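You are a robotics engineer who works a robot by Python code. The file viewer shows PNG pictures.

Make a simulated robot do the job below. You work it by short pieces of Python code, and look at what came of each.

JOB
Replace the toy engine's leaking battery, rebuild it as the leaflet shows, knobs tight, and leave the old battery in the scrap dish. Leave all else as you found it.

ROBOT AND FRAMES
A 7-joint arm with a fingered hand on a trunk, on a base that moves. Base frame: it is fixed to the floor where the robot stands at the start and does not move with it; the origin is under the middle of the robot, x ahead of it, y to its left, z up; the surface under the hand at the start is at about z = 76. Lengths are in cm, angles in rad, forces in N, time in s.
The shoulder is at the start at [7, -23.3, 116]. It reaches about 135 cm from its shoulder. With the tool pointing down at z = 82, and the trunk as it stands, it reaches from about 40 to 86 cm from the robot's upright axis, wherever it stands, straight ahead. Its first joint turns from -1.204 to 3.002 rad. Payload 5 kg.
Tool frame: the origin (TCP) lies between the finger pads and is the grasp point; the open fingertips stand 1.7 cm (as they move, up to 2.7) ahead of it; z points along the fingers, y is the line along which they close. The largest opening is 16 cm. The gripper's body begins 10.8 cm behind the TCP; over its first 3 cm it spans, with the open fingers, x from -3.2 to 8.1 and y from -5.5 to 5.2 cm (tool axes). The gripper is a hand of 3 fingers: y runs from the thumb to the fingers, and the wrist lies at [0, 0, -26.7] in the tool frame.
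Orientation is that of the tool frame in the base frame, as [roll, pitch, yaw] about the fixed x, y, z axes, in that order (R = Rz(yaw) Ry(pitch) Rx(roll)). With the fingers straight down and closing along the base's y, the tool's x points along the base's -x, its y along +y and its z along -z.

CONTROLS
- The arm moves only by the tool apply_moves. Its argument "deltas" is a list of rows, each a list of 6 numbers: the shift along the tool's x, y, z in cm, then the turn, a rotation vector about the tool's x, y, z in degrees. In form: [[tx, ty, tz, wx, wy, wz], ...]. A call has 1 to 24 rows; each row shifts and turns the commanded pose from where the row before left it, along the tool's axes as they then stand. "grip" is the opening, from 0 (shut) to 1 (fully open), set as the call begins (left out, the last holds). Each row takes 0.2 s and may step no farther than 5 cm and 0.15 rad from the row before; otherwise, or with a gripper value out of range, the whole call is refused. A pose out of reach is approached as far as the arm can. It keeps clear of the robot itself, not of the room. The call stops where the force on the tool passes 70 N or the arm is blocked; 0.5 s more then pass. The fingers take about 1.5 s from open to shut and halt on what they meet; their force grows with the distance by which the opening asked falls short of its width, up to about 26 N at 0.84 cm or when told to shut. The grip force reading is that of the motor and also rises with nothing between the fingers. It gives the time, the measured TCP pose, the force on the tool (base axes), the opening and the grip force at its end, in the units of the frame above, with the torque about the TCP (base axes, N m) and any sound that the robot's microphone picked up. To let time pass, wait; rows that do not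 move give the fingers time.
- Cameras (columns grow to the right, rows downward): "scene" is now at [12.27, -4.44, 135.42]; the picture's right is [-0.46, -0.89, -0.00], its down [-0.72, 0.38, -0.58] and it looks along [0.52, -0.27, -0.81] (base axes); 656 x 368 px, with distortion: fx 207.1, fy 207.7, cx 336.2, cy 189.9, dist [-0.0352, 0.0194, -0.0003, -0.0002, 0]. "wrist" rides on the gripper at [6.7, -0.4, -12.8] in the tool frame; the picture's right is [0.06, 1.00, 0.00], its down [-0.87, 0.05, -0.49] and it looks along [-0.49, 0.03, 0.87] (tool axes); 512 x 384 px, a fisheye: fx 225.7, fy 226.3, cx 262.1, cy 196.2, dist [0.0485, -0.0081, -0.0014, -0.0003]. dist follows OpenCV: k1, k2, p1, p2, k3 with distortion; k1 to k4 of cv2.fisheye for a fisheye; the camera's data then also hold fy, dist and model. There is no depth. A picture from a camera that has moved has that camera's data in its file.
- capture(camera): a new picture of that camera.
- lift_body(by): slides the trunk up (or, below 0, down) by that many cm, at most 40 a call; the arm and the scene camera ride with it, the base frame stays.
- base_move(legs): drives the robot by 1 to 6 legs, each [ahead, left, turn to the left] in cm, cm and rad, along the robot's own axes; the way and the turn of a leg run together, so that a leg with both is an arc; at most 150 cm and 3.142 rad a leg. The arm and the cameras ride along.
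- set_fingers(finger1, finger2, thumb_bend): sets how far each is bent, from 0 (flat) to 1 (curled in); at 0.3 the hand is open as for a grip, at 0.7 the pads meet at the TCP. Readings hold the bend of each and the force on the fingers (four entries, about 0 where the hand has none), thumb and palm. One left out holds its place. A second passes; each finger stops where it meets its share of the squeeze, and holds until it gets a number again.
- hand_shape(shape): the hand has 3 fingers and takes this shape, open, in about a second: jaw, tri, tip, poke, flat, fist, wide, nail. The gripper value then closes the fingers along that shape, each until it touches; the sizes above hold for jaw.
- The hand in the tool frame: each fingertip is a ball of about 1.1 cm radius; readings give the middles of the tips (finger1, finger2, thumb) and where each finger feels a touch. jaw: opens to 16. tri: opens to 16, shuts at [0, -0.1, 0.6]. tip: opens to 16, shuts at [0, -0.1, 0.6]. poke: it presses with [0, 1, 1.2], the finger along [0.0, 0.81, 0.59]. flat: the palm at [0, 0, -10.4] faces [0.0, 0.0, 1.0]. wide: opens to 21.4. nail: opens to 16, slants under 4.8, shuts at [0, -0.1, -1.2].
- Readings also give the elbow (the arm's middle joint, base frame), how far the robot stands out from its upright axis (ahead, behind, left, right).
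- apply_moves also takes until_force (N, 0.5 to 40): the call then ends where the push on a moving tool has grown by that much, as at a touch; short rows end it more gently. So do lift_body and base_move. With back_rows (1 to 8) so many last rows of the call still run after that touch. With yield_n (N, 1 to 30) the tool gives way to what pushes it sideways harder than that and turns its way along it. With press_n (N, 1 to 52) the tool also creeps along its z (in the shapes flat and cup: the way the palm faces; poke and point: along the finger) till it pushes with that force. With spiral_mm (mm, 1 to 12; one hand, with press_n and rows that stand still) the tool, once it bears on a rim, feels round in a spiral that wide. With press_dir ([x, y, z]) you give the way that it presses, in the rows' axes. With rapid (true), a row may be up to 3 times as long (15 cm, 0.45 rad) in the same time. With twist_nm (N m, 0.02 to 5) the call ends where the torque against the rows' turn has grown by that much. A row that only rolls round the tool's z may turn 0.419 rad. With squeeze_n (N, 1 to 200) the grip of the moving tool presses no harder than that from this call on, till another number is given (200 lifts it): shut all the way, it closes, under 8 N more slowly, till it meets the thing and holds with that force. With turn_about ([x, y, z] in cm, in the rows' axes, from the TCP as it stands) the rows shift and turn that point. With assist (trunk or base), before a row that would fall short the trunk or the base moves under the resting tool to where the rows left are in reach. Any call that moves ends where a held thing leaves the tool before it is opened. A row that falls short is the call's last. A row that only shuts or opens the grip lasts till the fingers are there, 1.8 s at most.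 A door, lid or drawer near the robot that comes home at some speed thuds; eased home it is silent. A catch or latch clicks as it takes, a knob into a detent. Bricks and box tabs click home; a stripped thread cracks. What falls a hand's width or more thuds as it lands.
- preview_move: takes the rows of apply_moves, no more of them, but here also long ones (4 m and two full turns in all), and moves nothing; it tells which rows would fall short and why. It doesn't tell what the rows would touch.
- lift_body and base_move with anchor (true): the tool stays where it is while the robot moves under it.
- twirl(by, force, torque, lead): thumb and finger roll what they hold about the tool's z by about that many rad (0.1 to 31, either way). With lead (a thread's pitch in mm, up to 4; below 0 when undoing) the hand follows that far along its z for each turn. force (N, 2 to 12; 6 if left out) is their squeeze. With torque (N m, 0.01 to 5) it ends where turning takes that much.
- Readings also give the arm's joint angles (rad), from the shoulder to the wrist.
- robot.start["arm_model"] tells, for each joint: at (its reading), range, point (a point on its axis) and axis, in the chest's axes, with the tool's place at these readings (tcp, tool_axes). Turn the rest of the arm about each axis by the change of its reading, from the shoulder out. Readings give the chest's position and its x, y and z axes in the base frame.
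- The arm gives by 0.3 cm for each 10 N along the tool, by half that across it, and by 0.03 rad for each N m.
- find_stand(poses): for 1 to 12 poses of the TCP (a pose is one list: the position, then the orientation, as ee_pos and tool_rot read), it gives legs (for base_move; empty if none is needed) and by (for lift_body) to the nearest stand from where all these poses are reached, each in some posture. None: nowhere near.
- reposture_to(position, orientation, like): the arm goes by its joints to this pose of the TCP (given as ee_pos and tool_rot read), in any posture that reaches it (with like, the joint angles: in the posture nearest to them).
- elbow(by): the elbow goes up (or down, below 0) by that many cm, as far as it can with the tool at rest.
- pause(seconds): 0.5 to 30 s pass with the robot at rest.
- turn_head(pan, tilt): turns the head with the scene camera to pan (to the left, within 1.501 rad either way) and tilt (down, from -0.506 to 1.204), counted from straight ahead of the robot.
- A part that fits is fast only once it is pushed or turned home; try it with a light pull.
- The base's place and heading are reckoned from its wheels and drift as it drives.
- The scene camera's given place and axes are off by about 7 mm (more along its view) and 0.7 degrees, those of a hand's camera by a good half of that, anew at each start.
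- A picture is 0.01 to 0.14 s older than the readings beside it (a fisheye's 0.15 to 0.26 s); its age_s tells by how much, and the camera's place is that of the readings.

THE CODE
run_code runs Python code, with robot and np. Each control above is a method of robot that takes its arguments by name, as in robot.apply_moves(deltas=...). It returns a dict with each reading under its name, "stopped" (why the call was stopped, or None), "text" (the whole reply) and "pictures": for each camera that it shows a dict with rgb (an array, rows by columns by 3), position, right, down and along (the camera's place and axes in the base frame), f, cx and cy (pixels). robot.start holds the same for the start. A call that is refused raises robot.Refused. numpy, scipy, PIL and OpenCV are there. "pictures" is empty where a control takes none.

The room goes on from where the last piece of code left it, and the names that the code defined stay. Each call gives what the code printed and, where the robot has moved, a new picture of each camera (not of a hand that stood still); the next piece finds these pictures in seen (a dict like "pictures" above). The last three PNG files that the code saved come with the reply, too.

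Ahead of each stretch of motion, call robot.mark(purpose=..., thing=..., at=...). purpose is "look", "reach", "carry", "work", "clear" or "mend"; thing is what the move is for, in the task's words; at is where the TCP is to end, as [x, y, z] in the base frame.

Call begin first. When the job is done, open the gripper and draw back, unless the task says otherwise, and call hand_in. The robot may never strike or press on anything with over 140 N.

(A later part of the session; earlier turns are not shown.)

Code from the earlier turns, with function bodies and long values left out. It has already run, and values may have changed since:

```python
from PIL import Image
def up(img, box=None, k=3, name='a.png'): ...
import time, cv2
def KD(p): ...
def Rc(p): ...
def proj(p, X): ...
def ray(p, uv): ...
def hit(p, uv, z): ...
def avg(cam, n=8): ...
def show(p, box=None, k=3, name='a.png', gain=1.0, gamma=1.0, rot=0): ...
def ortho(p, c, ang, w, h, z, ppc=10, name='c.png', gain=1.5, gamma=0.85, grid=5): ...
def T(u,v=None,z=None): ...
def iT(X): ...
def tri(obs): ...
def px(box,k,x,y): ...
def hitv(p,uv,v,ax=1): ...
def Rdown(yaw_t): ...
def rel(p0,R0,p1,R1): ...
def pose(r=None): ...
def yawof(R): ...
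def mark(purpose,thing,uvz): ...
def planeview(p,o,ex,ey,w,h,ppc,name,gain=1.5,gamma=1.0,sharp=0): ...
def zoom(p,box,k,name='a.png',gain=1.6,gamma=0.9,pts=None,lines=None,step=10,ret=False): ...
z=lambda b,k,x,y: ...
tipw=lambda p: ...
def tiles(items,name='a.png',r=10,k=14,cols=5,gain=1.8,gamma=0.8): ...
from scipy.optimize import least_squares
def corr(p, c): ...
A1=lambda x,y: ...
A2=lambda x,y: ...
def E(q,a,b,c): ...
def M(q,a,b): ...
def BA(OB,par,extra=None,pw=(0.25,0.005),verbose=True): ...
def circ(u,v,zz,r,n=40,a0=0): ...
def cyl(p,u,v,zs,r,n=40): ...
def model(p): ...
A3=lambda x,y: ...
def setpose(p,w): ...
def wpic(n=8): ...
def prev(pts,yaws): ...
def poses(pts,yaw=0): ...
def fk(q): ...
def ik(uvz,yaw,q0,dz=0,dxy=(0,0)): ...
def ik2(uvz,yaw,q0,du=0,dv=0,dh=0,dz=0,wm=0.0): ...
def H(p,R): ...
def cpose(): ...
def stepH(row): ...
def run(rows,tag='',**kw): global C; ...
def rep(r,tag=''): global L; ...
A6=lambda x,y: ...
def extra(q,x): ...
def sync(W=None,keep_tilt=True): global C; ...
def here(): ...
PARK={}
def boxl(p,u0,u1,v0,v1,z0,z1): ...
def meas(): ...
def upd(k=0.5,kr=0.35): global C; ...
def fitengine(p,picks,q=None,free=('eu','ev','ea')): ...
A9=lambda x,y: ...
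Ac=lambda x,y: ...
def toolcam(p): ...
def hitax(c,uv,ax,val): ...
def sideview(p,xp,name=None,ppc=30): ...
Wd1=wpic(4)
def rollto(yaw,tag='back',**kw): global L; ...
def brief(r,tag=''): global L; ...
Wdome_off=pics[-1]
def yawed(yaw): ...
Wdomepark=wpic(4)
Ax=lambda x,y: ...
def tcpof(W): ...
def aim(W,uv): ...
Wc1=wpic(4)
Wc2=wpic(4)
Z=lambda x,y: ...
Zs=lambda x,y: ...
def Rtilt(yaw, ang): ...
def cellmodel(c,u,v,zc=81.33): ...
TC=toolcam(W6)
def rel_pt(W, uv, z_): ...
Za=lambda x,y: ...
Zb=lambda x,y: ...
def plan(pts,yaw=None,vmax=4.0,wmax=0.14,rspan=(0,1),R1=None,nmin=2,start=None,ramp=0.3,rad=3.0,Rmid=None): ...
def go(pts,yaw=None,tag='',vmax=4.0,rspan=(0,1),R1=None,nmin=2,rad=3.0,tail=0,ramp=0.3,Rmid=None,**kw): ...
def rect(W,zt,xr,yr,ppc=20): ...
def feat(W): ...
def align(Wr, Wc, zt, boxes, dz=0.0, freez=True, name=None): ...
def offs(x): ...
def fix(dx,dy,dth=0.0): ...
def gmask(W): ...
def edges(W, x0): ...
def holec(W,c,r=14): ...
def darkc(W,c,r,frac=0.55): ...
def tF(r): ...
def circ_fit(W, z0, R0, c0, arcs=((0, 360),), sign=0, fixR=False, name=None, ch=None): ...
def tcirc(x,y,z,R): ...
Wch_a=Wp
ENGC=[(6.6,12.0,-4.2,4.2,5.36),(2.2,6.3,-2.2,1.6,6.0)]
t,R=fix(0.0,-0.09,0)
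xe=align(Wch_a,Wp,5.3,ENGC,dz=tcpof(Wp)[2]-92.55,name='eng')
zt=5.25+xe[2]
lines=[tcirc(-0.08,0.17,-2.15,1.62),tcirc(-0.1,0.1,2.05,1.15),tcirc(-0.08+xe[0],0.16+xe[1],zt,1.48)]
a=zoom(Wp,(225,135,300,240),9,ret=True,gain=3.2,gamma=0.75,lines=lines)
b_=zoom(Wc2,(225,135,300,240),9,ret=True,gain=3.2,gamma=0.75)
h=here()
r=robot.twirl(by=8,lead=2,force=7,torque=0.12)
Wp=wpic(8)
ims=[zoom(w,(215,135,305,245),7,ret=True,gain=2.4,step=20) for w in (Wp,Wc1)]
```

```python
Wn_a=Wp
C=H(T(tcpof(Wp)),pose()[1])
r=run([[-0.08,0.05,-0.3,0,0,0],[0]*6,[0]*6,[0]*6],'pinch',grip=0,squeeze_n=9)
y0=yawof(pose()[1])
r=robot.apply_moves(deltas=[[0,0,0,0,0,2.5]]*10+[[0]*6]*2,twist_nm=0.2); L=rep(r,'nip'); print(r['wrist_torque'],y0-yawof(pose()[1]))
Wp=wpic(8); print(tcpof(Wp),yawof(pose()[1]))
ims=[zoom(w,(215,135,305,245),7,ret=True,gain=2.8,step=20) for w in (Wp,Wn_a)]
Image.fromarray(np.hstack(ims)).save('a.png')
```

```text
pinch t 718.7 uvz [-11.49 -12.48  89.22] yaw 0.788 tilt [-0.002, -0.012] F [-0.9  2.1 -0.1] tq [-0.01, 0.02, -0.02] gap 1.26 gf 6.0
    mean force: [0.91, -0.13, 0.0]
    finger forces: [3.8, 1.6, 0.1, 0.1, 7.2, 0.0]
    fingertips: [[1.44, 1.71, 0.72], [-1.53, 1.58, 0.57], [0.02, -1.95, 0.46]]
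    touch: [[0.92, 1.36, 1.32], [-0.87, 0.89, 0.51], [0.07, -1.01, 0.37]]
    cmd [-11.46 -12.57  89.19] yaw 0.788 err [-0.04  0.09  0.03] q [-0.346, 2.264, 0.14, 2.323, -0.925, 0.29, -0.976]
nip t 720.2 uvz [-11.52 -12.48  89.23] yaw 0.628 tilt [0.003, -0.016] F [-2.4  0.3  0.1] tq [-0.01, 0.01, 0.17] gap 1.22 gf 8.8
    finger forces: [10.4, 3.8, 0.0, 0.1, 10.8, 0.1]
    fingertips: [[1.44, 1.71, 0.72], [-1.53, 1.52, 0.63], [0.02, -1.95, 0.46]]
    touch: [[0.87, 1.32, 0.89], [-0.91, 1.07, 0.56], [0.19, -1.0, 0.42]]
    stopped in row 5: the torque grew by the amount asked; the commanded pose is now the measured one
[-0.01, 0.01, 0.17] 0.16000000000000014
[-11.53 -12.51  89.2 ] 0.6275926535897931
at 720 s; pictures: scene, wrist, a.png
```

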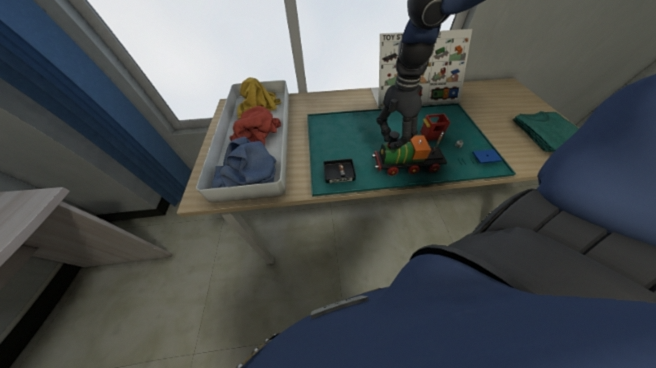

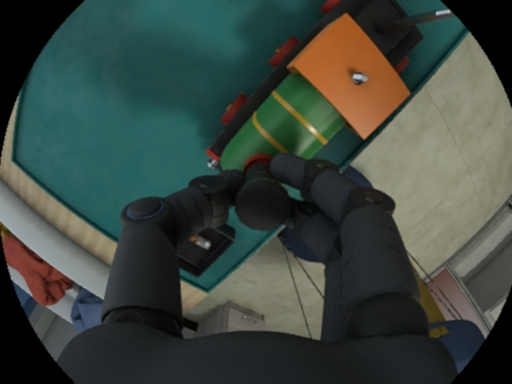

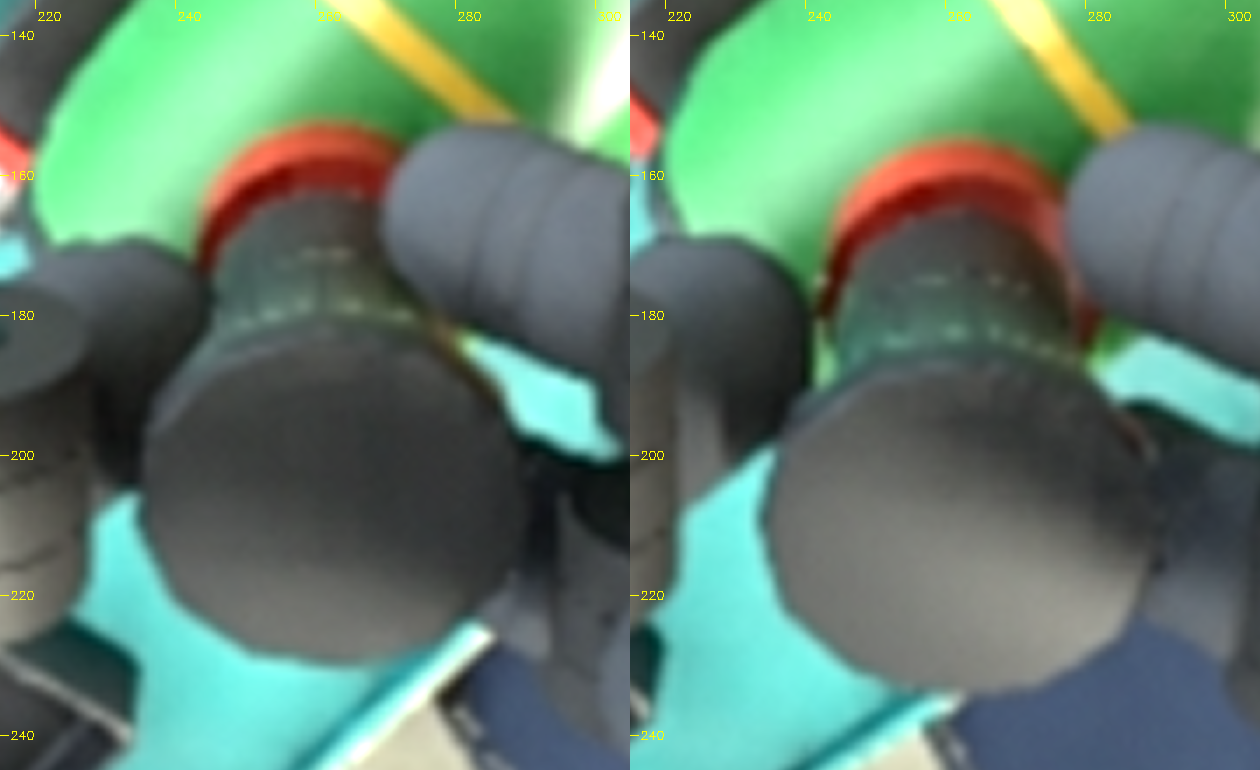

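```python
C=H(T(tcpof(Wp)),pose()[1]); h=here()
mark('clear','chimney',[h[0],h[1],94.5])
run([[0]*6]*1,'open',grip=0.28)
pd=iT(PARK['dome'][:3,3]); print(pd)
mark('reach','yellow dome',pd)
go([[h[0],h[1],96.0],[pd[0],pd[1],92],[pd[0],pd[1],82.8]],yaw=0.2,tag='to dome',rad=[2.0,5],rspan=(0.2,0.85))
Wp=wpic(8); print(tcpof(Wp),tcpof(Wdomepark))
ims=[zoom(w,(190,120,330,270),4,ret=True,gain=1.8,step=20) for w in (Wp,Wdomepark,Wdome_off)]
Image.fromarray(np.hstack(ims)).save('a.png')
S=avg('scene',12); zoom(S,(360,115,460,185),10,'b.png',gain=2.0)
```

```text
open t 721.4 uvz [-11.51 -12.51  89.24] yaw 0.626 tilt [-0.001, -0.015] F [-0.4  0.5  0.1] tq [-0.02, -0.02, 0.0] gap 4.54 gf 0.1
    mean force: [0.54, 0.48, -0.52]
    finger forces: [0.0, 0.0, 0.1, 0.0, 0.2, 0.1]
    fingertips: [[1.52, 3.31, 0.69], [-1.58, 3.16, 0.61], [0.0, -3.47, 0.55]]
    cmd [-11.53 -12.51  89.2 ] yaw 0.628 err [ 0.02 -0.    0.04] q [-0.349, 2.26, 0.148, 2.323, -0.934, 0.291, -0.81]
[ 0.92  1.   78.58]
to dome t 724.2 uvz [ 1.03  0.79 82.74] yaw 0.195 tilt [-0.008, 0.007] F [-0.6 -0.4 -0.3] tq [0.02, 0.04, 0.01] gap 4.54 gf 0.1
    finger forces: [0.0, 0.1, 0.1, 0.0, 0.0, 0.0]
    fingertips: [[1.52, 3.31, 0.69], [-1.48, 3.31, 0.59], [0.02, -3.47, 0.48]]
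    cmd [ 0.92  1.   82.8 ] yaw 0.200 err [ 0.11 -0.22 -0.06] q [-0.45, 2.145, 0.037, 1.97, -0.929, 0.286, -0.757]
[ 1.03  0.81 82.8 ] [ 0.84  1.03 78.62]
at 724 s; pictures: scene, wrist, a.png, b.png
```

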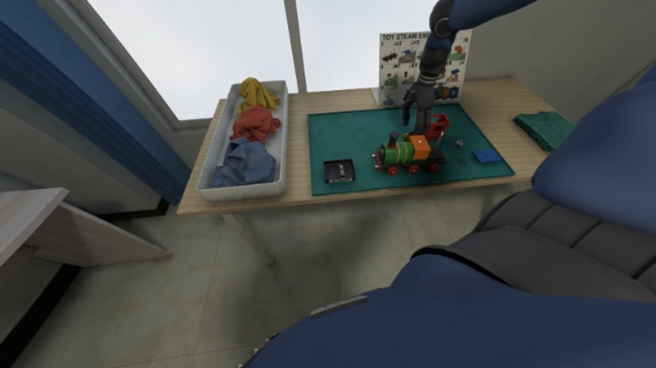

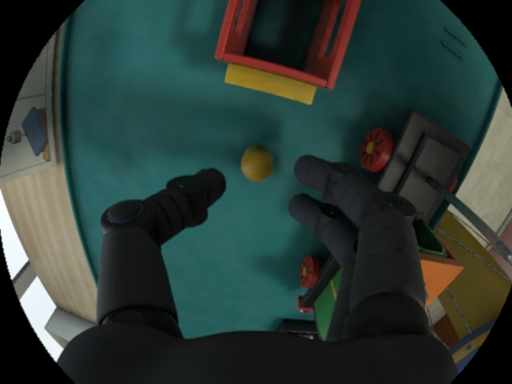

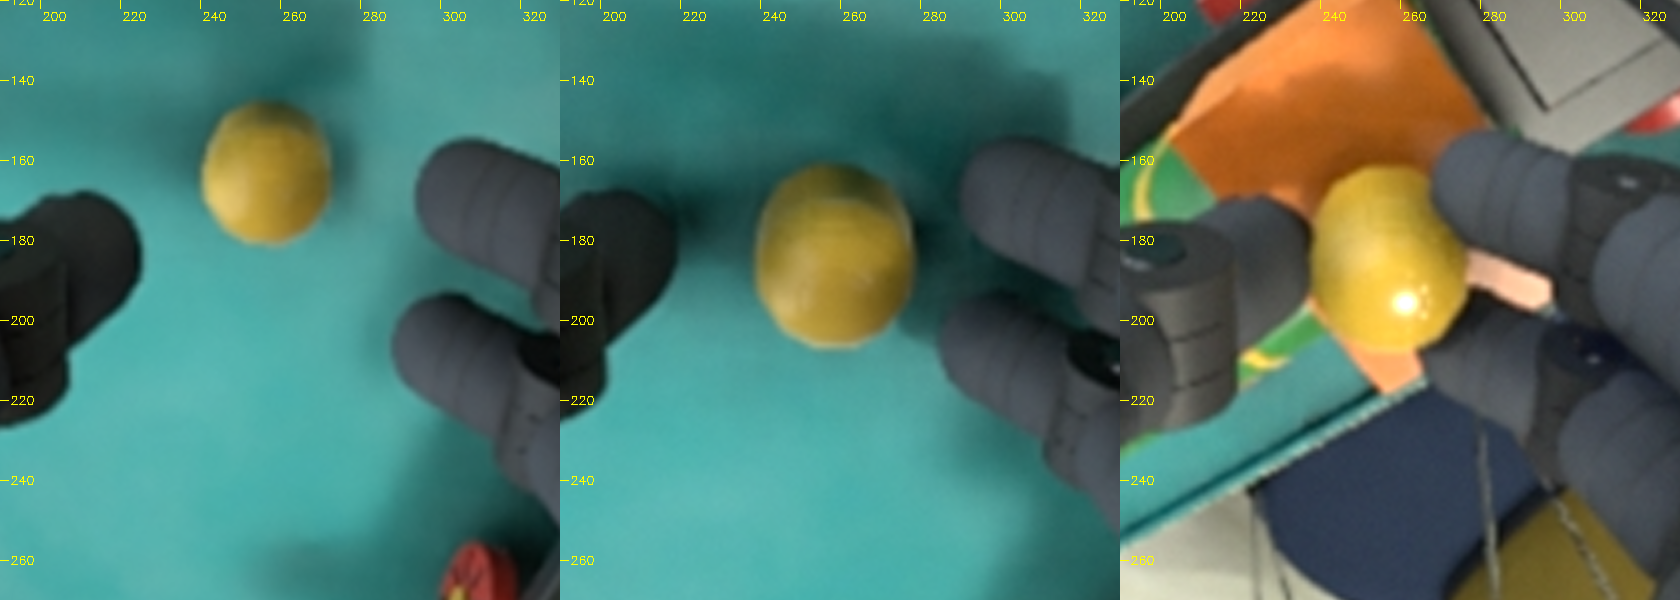

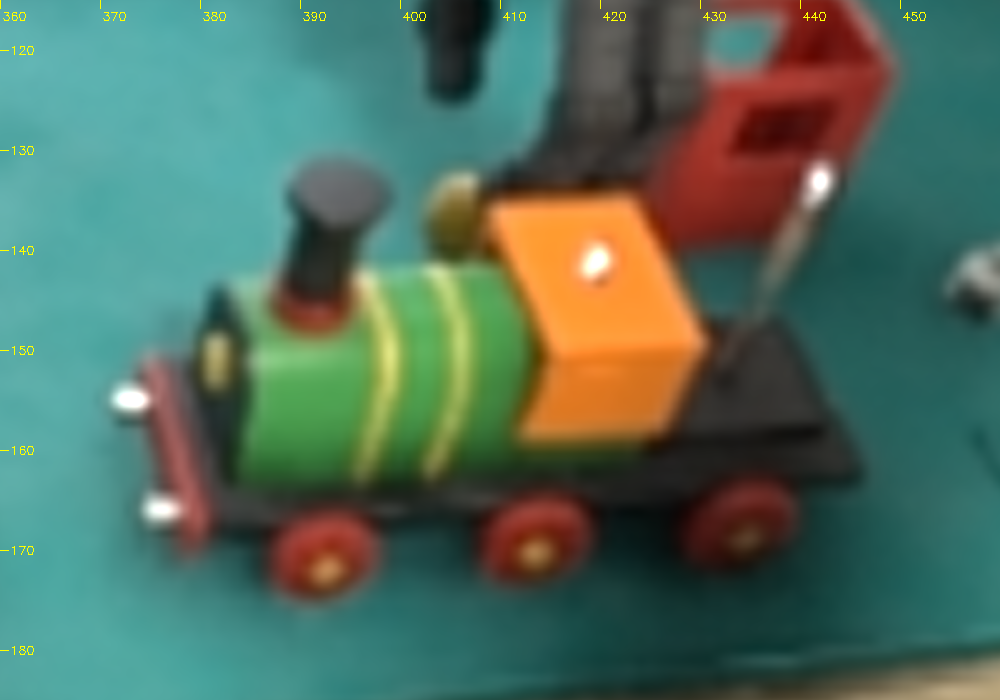

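```python
def ymask(W,c,r):
    im=np.asarray(W['rgb'],np.float32); yy,xx=np.mgrid[0:384,0:512]
    f=(im[...,0]-im[...,2])/(im.sum(-1)+20); return f*(((xx-c[0])**2+(yy-c[1])**2)<r*r)
def dome_c(W,c,r):
    f=ymask(W,c,r); up=cv2.resize(f,None,fx=6,fy=6,interpolation=cv2.INTER_CUBIC); m=(up>0.05).astype(np.uint8)
    cs=max(cv2.findContours(m,cv2.RETR_EXTERNAL,cv2.CHAIN_APPROX_NONE)[0],key=len)[:,0,:]; P=(cs+0.5)/6-0.5
    w=P[:,0].max()-P[:,0].min(); low=P[P[:,1]>P[:,1].max()-w/2]
    o=least_squares(lambda v:np.hypot(low[:,0]-v[0],low[:,1]-v[1])-v[2],[low[:,0].mean(),P[:,1].max()-w/2,w/2],loss='soft_l1',f_scale=0.3)
    print('dome px',o.x.round(2),'top',P[:,1].min().round(1)); return o.x
d0=dome_c(Wdomepark,(258,184),30); d1=dome_c(Wp,(256,163),26)
p0=hitax(TC,d0[:2],2,0.55); p1=hitax(TC,d1[:2],2,0.55+tcpof(Wp)[2]-78.62); print(p0,p1, d0[2]/226*np.linalg.norm(p0-TC['position']), d1[2]/226*np.linalg.norm(p1-TC['position']))
upd(0.6,0.0)
t=iT(C[:3,3]+pose()[1]@(p1+np.array([0,0.03,0]))); print(t)
r=go([[t[0],t[1],80.5],[t[0],t[1],78.55]],yaw=0.2,tag='down',until_force=4,vmax=1.0,rad=1,rspan=(0,0.5))
Wp=wpic(6); d2=dome_c(Wp,(258,184),30); print(hitax(TC,d2[:2],2,0.55+tcpof(Wp)[2]-78.62),tcpof(Wp))
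```

```text
dome px [258.54 186.63  19.8 ] top 161.2
dome px [256.56 164.84  15.91] top 145.9
[-0.02 -0.08  0.55] [-0.12 -0.32  4.73] 1.3547395578860253 1.3594590437708223
[ 0.78  1.17 78.04]
down t 726.6 uvz [ 0.86  1.33 78.68] yaw 0.195 tilt [-0.007, 0.007] F [-0.1 -0.9  0.2] tq [-0.03, 0.0, 0.01] gap 4.54 gf 0.0
    finger forces: [0.1, 0.0, 0.0, 0.0, 0.0, 0.0]
    fingertips: [[1.52, 3.31, 0.69], [-1.48, 3.31, 0.59], [0.02, -3.47, 0.48]]
    cmd [ 0.78  1.17 78.55] yaw 0.200 err [0.08 0.16 0.13] q [-0.546, 2.136, 0.063, 1.951, -0.881, 0.243, -0.75]
dome px [262.29 185.31  19.89] top 160.8
[0.07 0.17 0.61] [ 0.8   1.35 78.68]
at 727 s; pictures: scene, wrist
```

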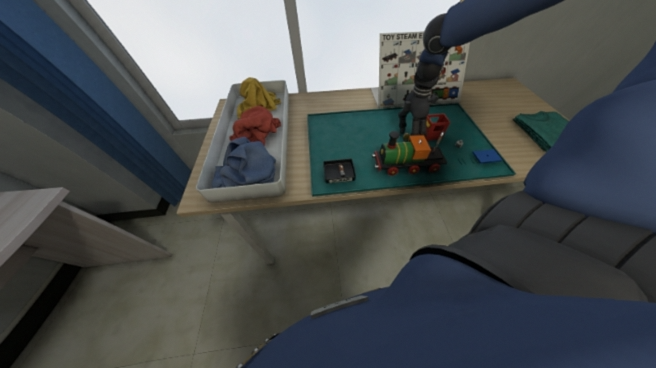

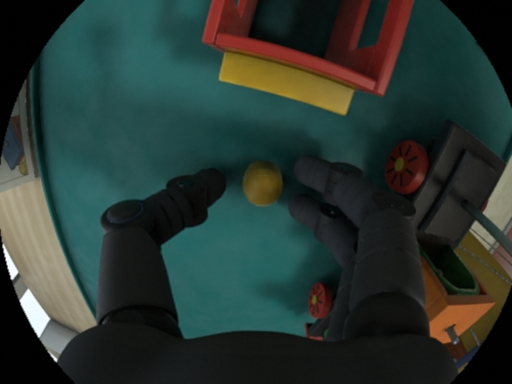

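```python
r=run([[0.04,0.1,0.08,0,0,0]]+[[0]*6]*7,'grip',grip=0,squeeze_n=8)
Wg=wpic(6); dg=dome_c(Wg,(258,184),24)
ff=r['finger forces']
if min(ff[0],ff[1],ff[4])>1.5:
    h=here(); tg=np.array([-1.7,-12.8,92.3])
    mark('carry','yellow dome onto the middle rod',[tg[0],tg[1],89.9])
    go([[h[0],h[1],93],[tg[0],tg[1],94.5],tg],yaw=0.0,tag='dome over',rad=[5,1.8],vmax=3.2)
    Wp=wpic(10); print(tcpof(Wp))
    ims=[zoom(w,(205,120,315,230),7,ret=True,gain=1.8,step=10) for w in (Wp,Wg)]
    Image.fromarray(np.hstack(ims)).save('a.png')
```

```text
grip t 728.5 uvz [ 0.89  1.15 78.41] yaw 0.195 tilt [-0.008, 0.007] F [-1.  -0.8  0.7] tq [0.0, 0.01, 0.01] gap 1.86 gf 8.3
    mean force: [-0.13, -0.11, 0.01]
    finger forces: [2.9, 4.1, 0.0, 0.1, 6.7, 0.0]
    fingertips: [[1.5, 2.1, 0.62], [-1.53, 1.95, 0.66], [0.01, -1.91, 0.38]]
    touch: [[0.93, 1.52, 0.4], [-1.02, 1.34, 0.42], [0.08, -1.07, 0.19]]
    cmd [ 0.84  1.08 78.47] yaw 0.200 err [ 0.05  0.07 -0.06] q [-0.546, 2.135, 0.059, 1.955, -0.881, 0.239, -0.75]
dome px [262.79 187.83  18.45] top 161.9
dome over t 731.4 uvz [ -1.97 -12.76  92.39] yaw -0.003 tilt [0.0, 0.002] F [-0.5  0.   0.1] tq [0.01, -0.05, -0.01] gap 1.86 gf 8.4
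    finger forces: [2.8, 4.2, 0.0, 0.0, 6.7, 0.1]
    fingertips: [[1.5, 2.1, 0.62], [-1.53, 1.95, 0.66], [0.01, -1.91, 0.38]]
    touch: [[0.9, 1.56, 0.45], [-1.01, 1.32, 0.5], [-0.05, -0.9, 0.15]]
    cmd [ -1.7 -12.8  92.3] yaw -0.000 err [-0.27  0.04  0.09] q [-0.049, 2.126, -0.065, 2.292, -1.105, 0.326, -0.41]
[ -1.94 -12.7   92.4 ]
at 731 s; pictures: scene, wrist, a.png
```

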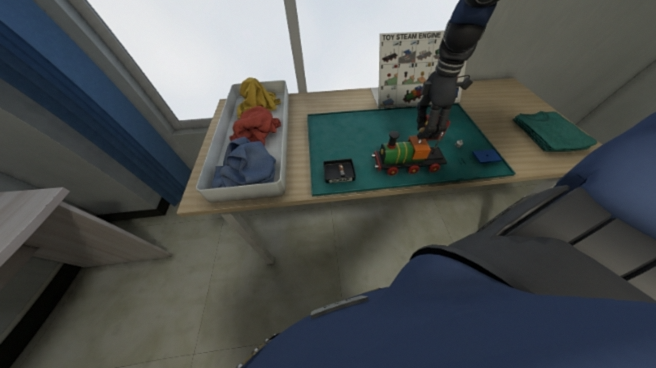

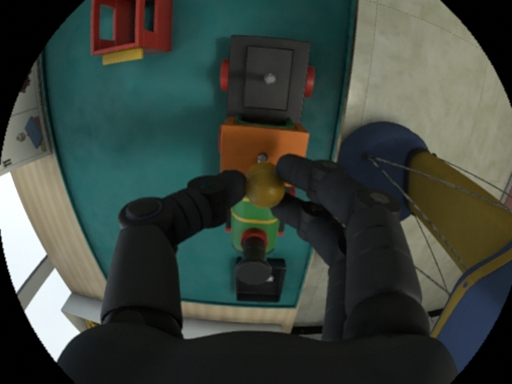

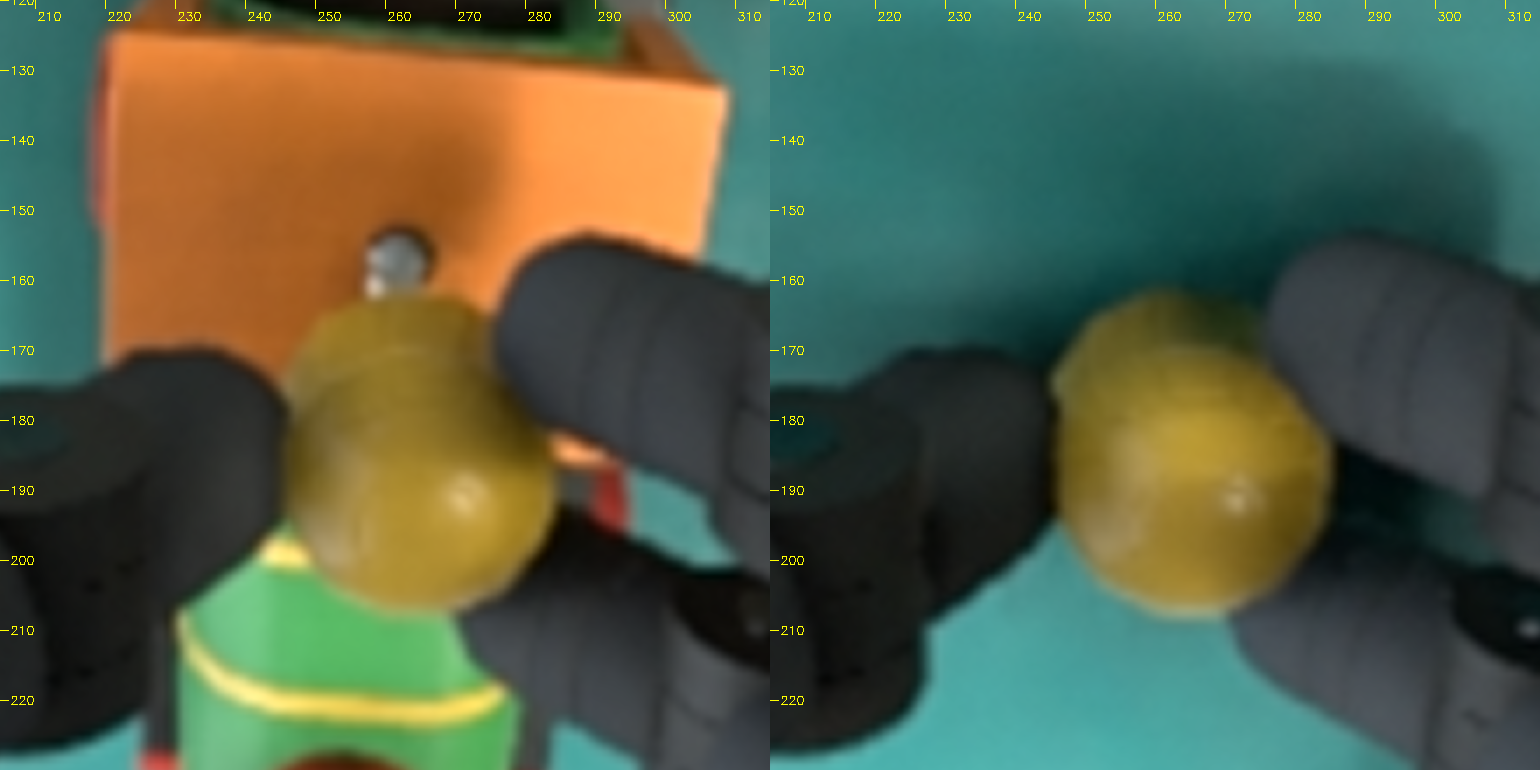

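```python
Wdm_a=Wp
ds=hitax(TC,[264.6,188.0],2,0.38); rb=hitax(TC,[261.7,157.8],2,5.23); print(ds,rb)
lines=[tcirc(ds[0],ds[1],1.98,1.36),tcirc(ds[0],ds[1],0.38,1.36),tcirc(rb[0],rb[1],5.23,0.35),tcirc(rb[0],rb[1],3.9,0.33)]
a=zoom(Wp,(235,140,295,215),12,ret=True,gain=2.4,lines=lines); b_=zoom(Wdomepark,(229,140,289,215),12,ret=True,gain=2.4,lines=[tcirc(-0.02,-0.08,2.17,1.36),tcirc(-0.02,-0.08,0.55,1.36)])
Image.fromarray(np.hstack([a,b_])).save('a.png')
print('tank corners',hitax(TC,[[220.7,124.3],[309,132.5]],2,5.23),'rear rod',hitax(TC,[270.3,78.5],2,1.5))
```

```text
[-0.01  0.33  0.38] [0.37 0.08 5.23]
tank corners [[ 3.11 -3.49  5.23]
 [ 2.94  3.86  5.23]] rear rod [7.03 0.17 1.5 ]
at 731 s; pictures: a.png
```

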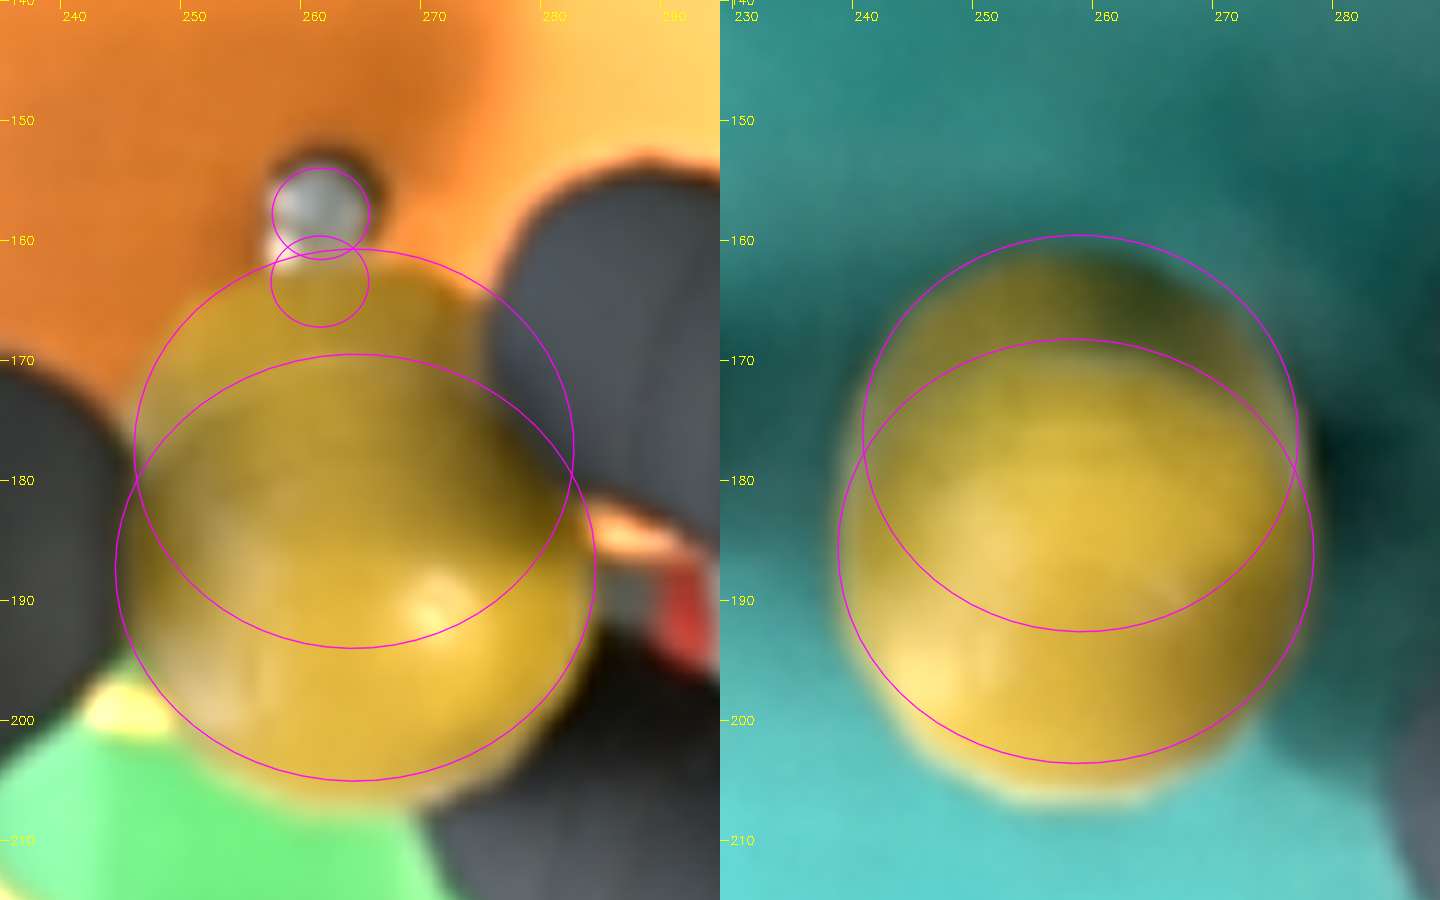

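```python
DF=np.array([-0.1,0.27,1.98])      # dome foot in the tool frame
pm,Rm=pose(); pm=T(tcpof(Wdm_a))
RODM=iT(pm+Rm@np.array([0.37,0.08,5.23])); print(RODM)
R1=Rdown(0.92); t=iT(T([RODM[0],RODM[1],89.15])-R1@DF); print(t)
go([t],R1=R1,tag='wind',vmax=0.6)
Wp=wpic(10); print(tcpof(Wp))
def to_tool(W,Xt): # table point -> tool frame of that picture
    return (T(np.array(Xt))-T(tcpof(W)))@W['tool'][1]
def to_tab(W,Xc): return iT(T(tcpof(W))+np.array(Xc)@W['tool'][1].T)
tc=to_tab(Wdm_a,hitax(TC,[[220.7,124.3],[309,132.5]],2,5.23)); mid=tc.mean(0); hole=to_tab(Wdm_a,hitax(TC,[262,156.7],2,5.23))
TK=np.array([tc[0],tc[1],2*hole-tc[0],2*hole-tc[1],tc[0]]); print(TK)
ln=[proj(TC,to_tool(Wp,np.linspace(TK[i],TK[i+1],10))) for i in range(4)]
zoom(Wp,(190,100,330,240),7,gain=2.0,lines=ln)
```

```text
[ -1.57 -12.77  87.17]
[ -1.73 -12.53  91.13]
wind t 733.5 uvz [ -1.86 -12.54  91.21] yaw 0.914 tilt [-0.004, 0.008] F [ 0.2  0.4 -0.5] tq [0.01, -0.01, 0.0] gap 1.86 gf 7.8
    finger forces: [2.8, 4.2, 0.0, 0.1, 6.5, 0.1]
    fingertips: [[1.5, 2.1, 0.62], [-1.53, 1.95, 0.66], [0.01, -1.91, 0.38]]
    touch: [[0.87, 1.48, 0.41], [-0.96, 1.29, 0.4], [0.04, -1.0, 0.17]]
    cmd [ -1.73 -12.53  91.13] yaw 0.920 err [-0.13 -0.02  0.08] q [-0.075, 2.154, -0.099, 2.292, -1.038, 0.304, -1.321]
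[ -1.84 -12.52  91.22]
[[  1.18  -9.21  87.17]
 [  0.99 -16.56  87.16]
 [ -4.12 -16.37  87.16]
 [ -3.93  -9.02  87.17]
 [  1.18  -9.21  87.17]]
at 734 s; pictures: scene, wrist, a.png
```

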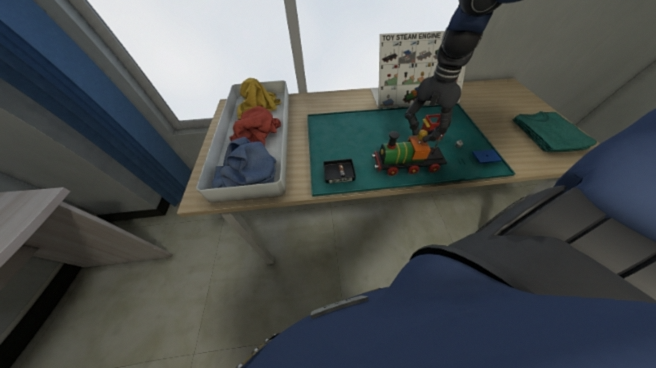

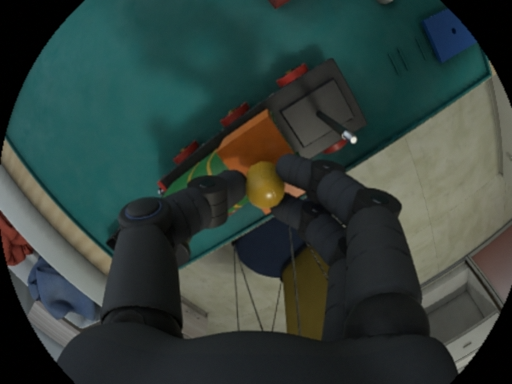

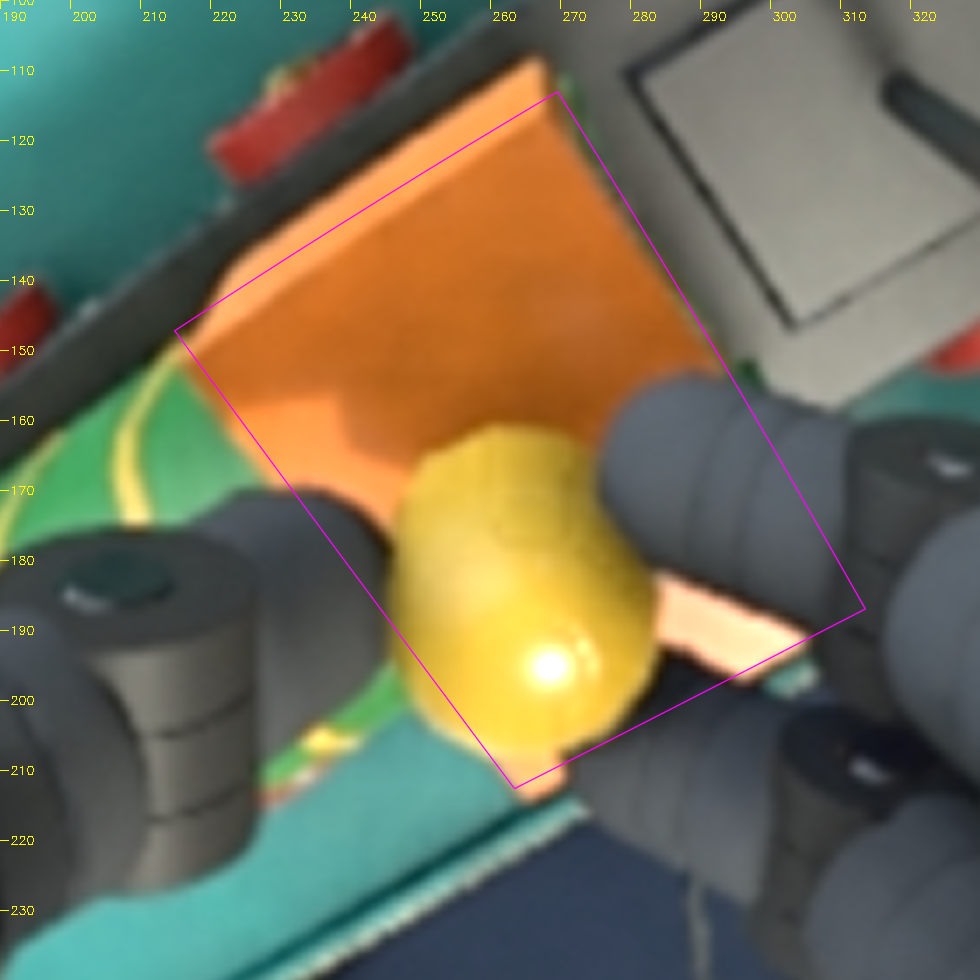

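```python
zt=tcpof(Wp)[2]-87.17
Q=hitax(TC,[[267.8,116.7],[215.7,151.5],[265.3,214.8]],2,zt); print(Q,np.linalg.norm(Q[0]-Q[1]),np.linalg.norm(Q[1]-Q[2]))
cen=(Q[0]+Q[2])/2
d_rod=(T(RODM)-T(hole))@Wp['tool'][1]; print(cen,d_rod)
# the same from the first view
Q0=hitax(TC,[[220.7,124.3],[309,132.5]],2,5.23); print('edge to hole',np.linalg.norm((Q0.mean(0)-hitax(TC,[262,156.7],2,5.23))))
e=cen+d_rod-DF; print('shift',e)
Wdm_b=Wp
```

```text
[[ 4.15  0.29  4.05]
 [ 1.12 -3.69  4.05]
 [-4.71  0.77  4.05]] 5.00518470176738 7.33529129421573
[-0.28  0.53  4.05] [-0.05 -0.09  0.  ]
edge to hole 2.556095493130312
shift [-0.22  0.17  2.07]
at 734 s; pictures: none, as the robot has not moved
```

```python
upd(0.5,0.2)
t,R=fix(-0.2,0.16,0); t[2]=90.85
go([t],R1=R,tag='adj',until_force=3,nmin=3)
Wp=wpic(10)
ENGD=[(1.5,5.0,-4.5,1.3,4.05),(0.3,1.5,-4.5,-2.5,4.05),(3.5,9,1.5,7,10.2)]
xe=align(Wdm_b,Wp,4.05,ENGD,dz=tcpof(Wp)[2]-91.22,name='eng'); e=cen+d_rod+xe[:3]-DF; print('shift',e,tcpof(Wp))
```

```text
adj t 734.3 uvz [ -1.79 -12.88  90.92] yaw 0.912 tilt [-0.005, 0.008] F [-0.3 -0.6  0. ] tq [-0.03, 0.0, 0.04] gap 1.86 gf 8.0
    finger forces: [3.0, 4.3, 0.1, 0.0, 6.5, 0.0]
    fingertips: [[1.5, 2.1, 0.62], [-1.53, 1.95, 0.66], [0.01, -1.91, 0.38]]
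    touch: [[0.92, 1.49, 0.41], [-1.06, 1.39, 0.39], [-0.01, -0.97, 0.17]]
    cmd [ -1.79 -12.79  90.85] yaw 0.919 err [-0.01 -0.09  0.07] q [-0.073, 2.15, -0.105, 2.295, -1.037, 0.297, -1.318]
align eng [0.079, -0.102, -0.22, 0.035] ncc 0.98
shift [-0.14  0.06  1.85] [ -1.81 -12.83  90.9 ]
at 734 s; pictures: scene, wrist
```

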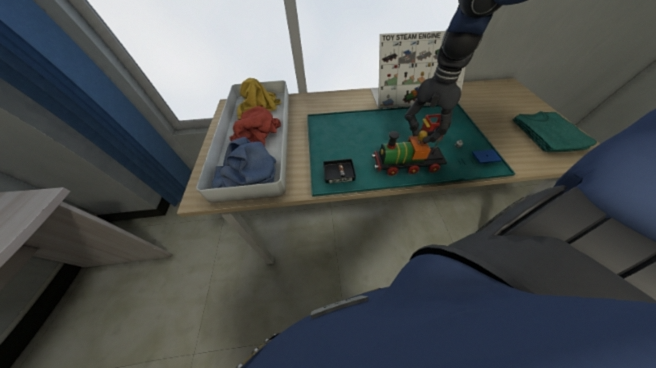

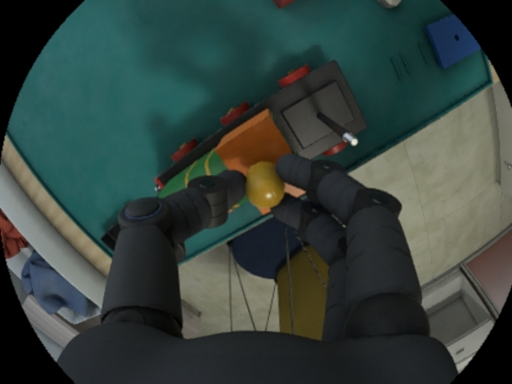

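```python
Wq=wpic(10); print(Wq.get('age_s'),tcpof(Wq))
zoom(Wq,(195,100,325,230),8,gain=2.0)
xe=align(Wp,Wq,3.75,ENGD,dz=0,name='again')
```

```text
0.253 [ -1.81 -12.83  90.9 ]
align again [0.0, -0.0, -0.0, 0.0] ncc 1.00
at 734 s; pictures: a.png
```

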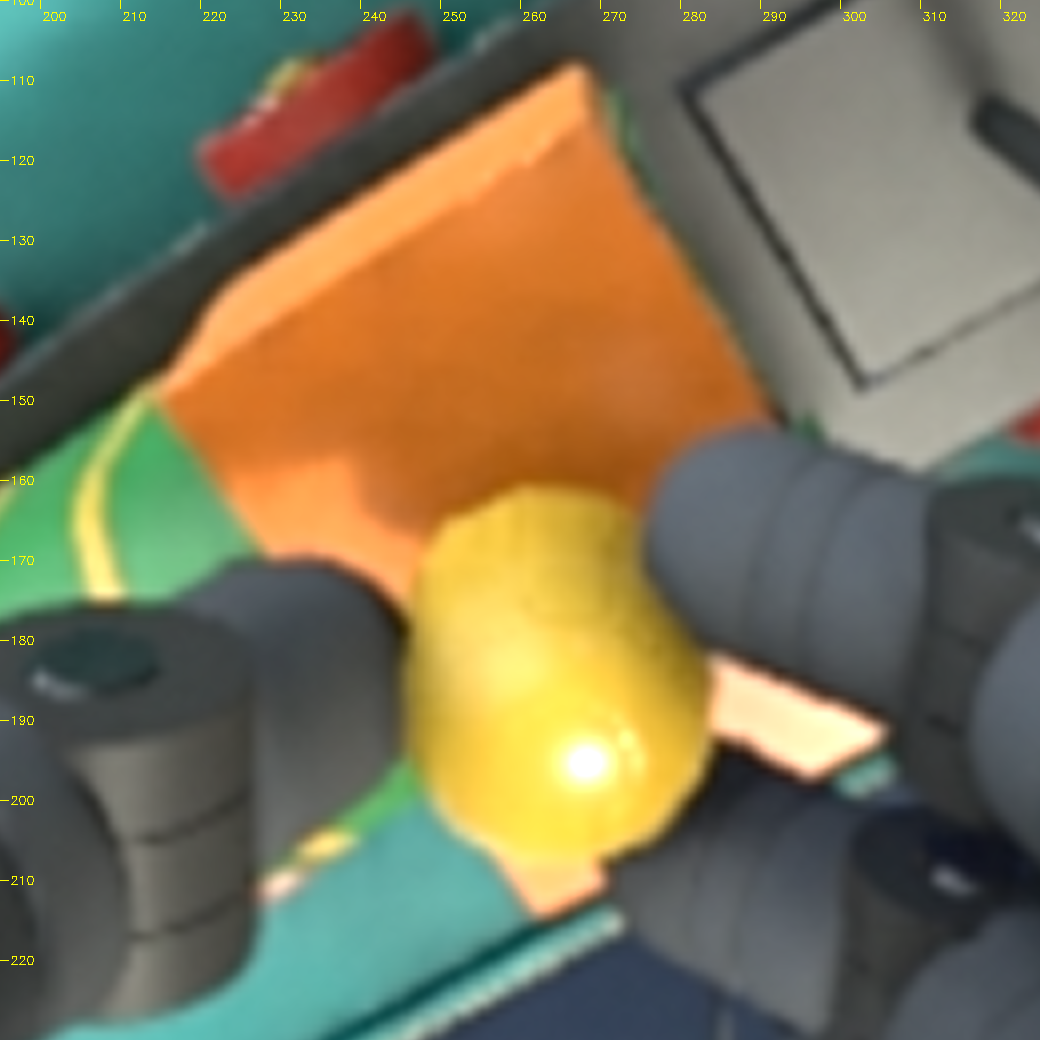

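```python
L=robot.pause(seconds=0.5)
Wq=wpic(10)
xe=align(Wp,Wq,3.75,ENGD,dz=0,name='after rest')
zt=tcpof(Wq)[2]-87.17
Q=hitax(TC,[[268.8,116.2],[215,150.7],[262.3,215]],2,zt); print(Q,np.linalg.norm(Q[0]-Q[1]),np.linalg.norm(Q[1]-Q[2]))
cen=(Q[0]+Q[2])/2+xe[:3]; e=cen+d_rod-DF; print('shift',e,tcpof(Wq))
```

```text
align after rest [0.088, -0.11, -0.206, -0.003] ncc 0.98
[[ 4.28  0.34  3.56]
 [ 1.35 -3.65  3.56]
 [-4.41  0.47  3.56]] 4.950516034873746 7.084238375231178
shift [ 0.08 -0.07  1.38] [ -1.74 -12.91  90.73]
at 735 s; pictures: scene, wrist
```

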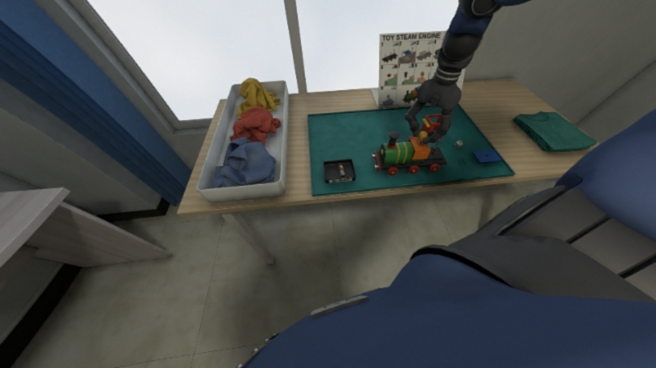

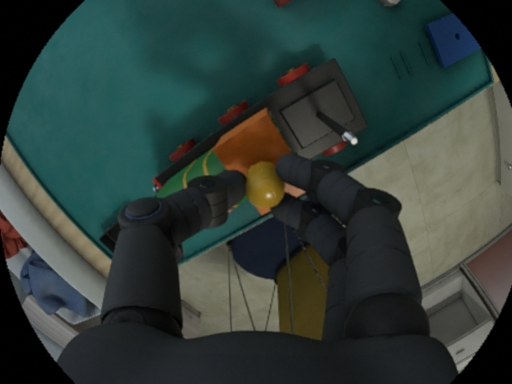

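```python
Wdm_c=Wq
t,R=fix(0.0,-0.04,0)
r=go([[t[0],t[1],89.3]],R1=R,tag='dome down',until_force=3,vmax=0.2)
L=robot.pause(seconds=0.5); print(L['mean force'])
Wp=wpic(10)
ENGD2=[(1.5,5.0,-4.5,1.3,3.56),(0.3,1.5,-4.5,-2.5,3.56),(3.5,9,1.5,7,9.7)]
xe=align(Wdm_c,Wp,3.56,ENGD2,dz=tcpof(Wp)[2]-90.73,name='eng'); print(tcpof(Wp))
xi=align(Wdm_c,Wp,0.4,[(-1.0,1.5,-0.8,0.9)],dz=0,name='dome')
ims=[zoom(w,(215,130,305,230),7,ret=True,gain=1.8,step=10) for w in (Wp,Wdome_off)]
Image.fromarray(np.hstack(ims)).save('a.png')
```

```text
dome down t 737.3 uvz [ -1.72 -12.83  89.42] yaw 0.912 tilt [-0.003, 0.006] F [-0.8  2.4 -1.2] tq [0.01, 0.03, 0.0] gap 1.82 gf 8.1
    finger forces: [2.6, 3.8, 0.0, 0.1, 7.6, 0.0]
    fingertips: [[1.52, 2.02, 0.51], [-1.52, 1.78, 0.63], [-0.02, -1.95, 0.51]]
    touch: [[0.82, 1.42, 0.32], [-1.13, 1.05, 0.56], [0.0, -1.12, 0.09]]
    stopped in row 10: the force on the tool changed by as much as was asked; the commanded pose now lies on the row's line, as far along as the tool got
    cmd [ -1.82 -12.77  89.42] yaw 0.919 err [ 0.1  -0.06 -0.  ] q [-0.091, 2.138, -0.108, 2.299, -1.03, 0.272, -1.318]
[2.67, 0.67, -1.37]
align eng [0.009, -0.008, -1.082, 0.004] ncc 0.96
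[ -1.72 -12.79  89.5 ]
align dome [-0.058, -0.081, 0.123, 0.015] ncc 0.95
at 738 s; pictures: scene, wrist, a.png
```

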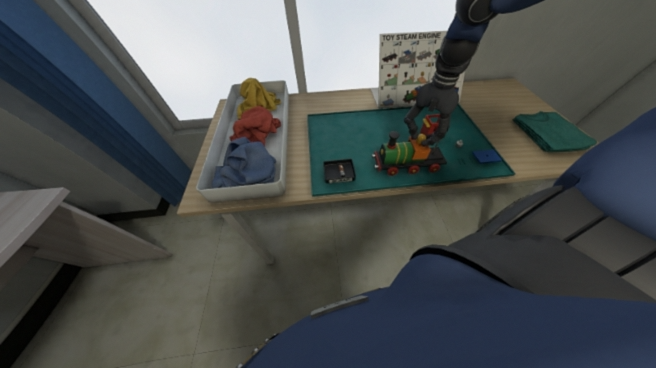

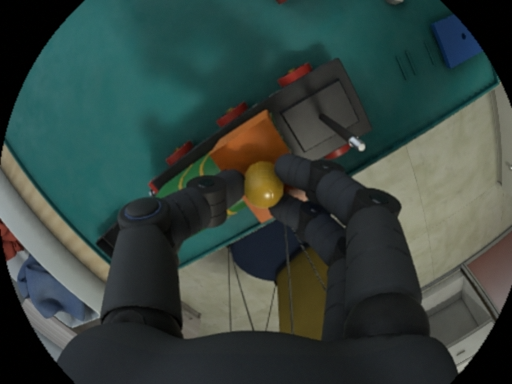

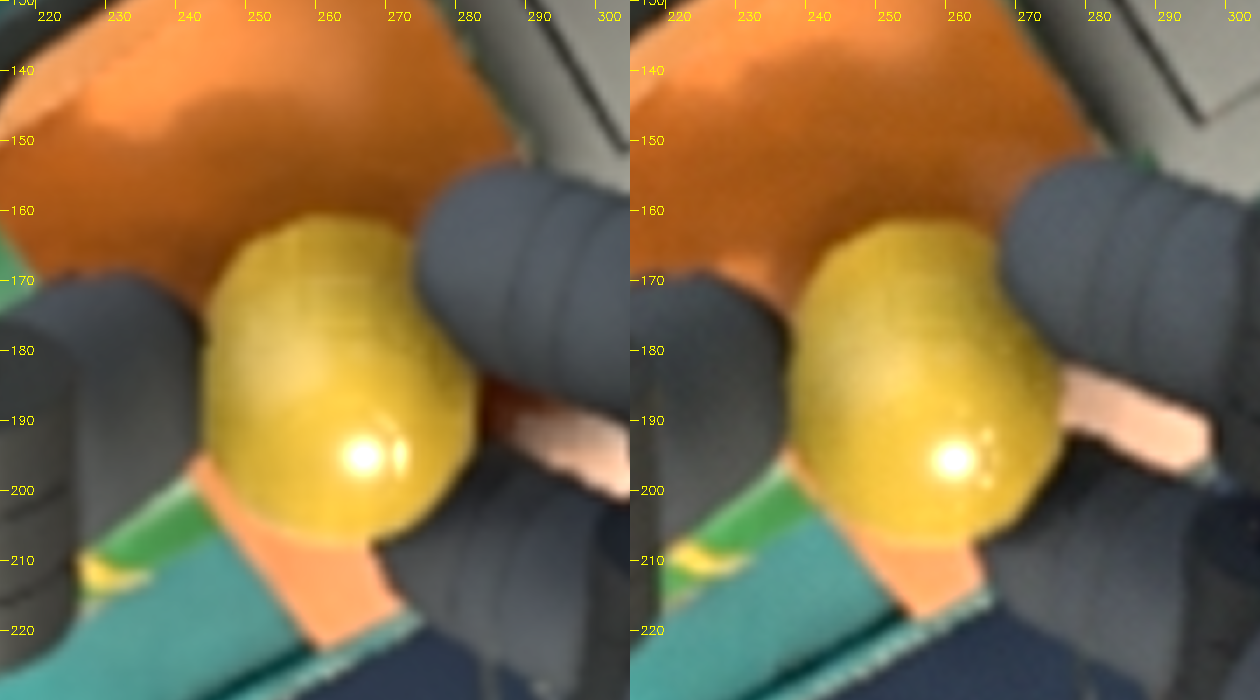

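```python
h=here()
mark('work','yellow dome screwed down tight',[h[0],h[1],89.2])
r=robot.twirl(by=1.85,lead=2,force=7); L=rep(r,'twirl'); print(r['stopped'])
Wp=wpic(8); print(tcpof(Wp),yawof(pose()[1]))
ims=[zoom(w,(205,120,315,235),6,ret=True,gain=1.8,step=10) for w in (Wp,Wd1)]
Image.fromarray(np.hstack(ims)).save('a.png')
```

```text
twirl t 745.2 uvz [ -1.17 -12.75  89.59] yaw -0.933 tilt [-0.002, -0.0] F [-0.2  1.2 -0.4] tq [0.02, -0.01, -0.02] gap 2.64 gf 0.0
    mean force: [0.57, -0.46, -0.22]
    finger forces: [0.0, 0.0, 0.0, 0.1, 0.1, 0.1]
    fingertips: [[1.52, 2.42, 0.59], [-1.49, 2.4, 0.55], [-0.01, -2.5, 0.52]]
    fingers rolled: 1.85
    strokes: 2
None
[ -1.25 -12.67  89.61] -0.9334073464102068
at 745 s; pictures: scene, wrist, a.png
```

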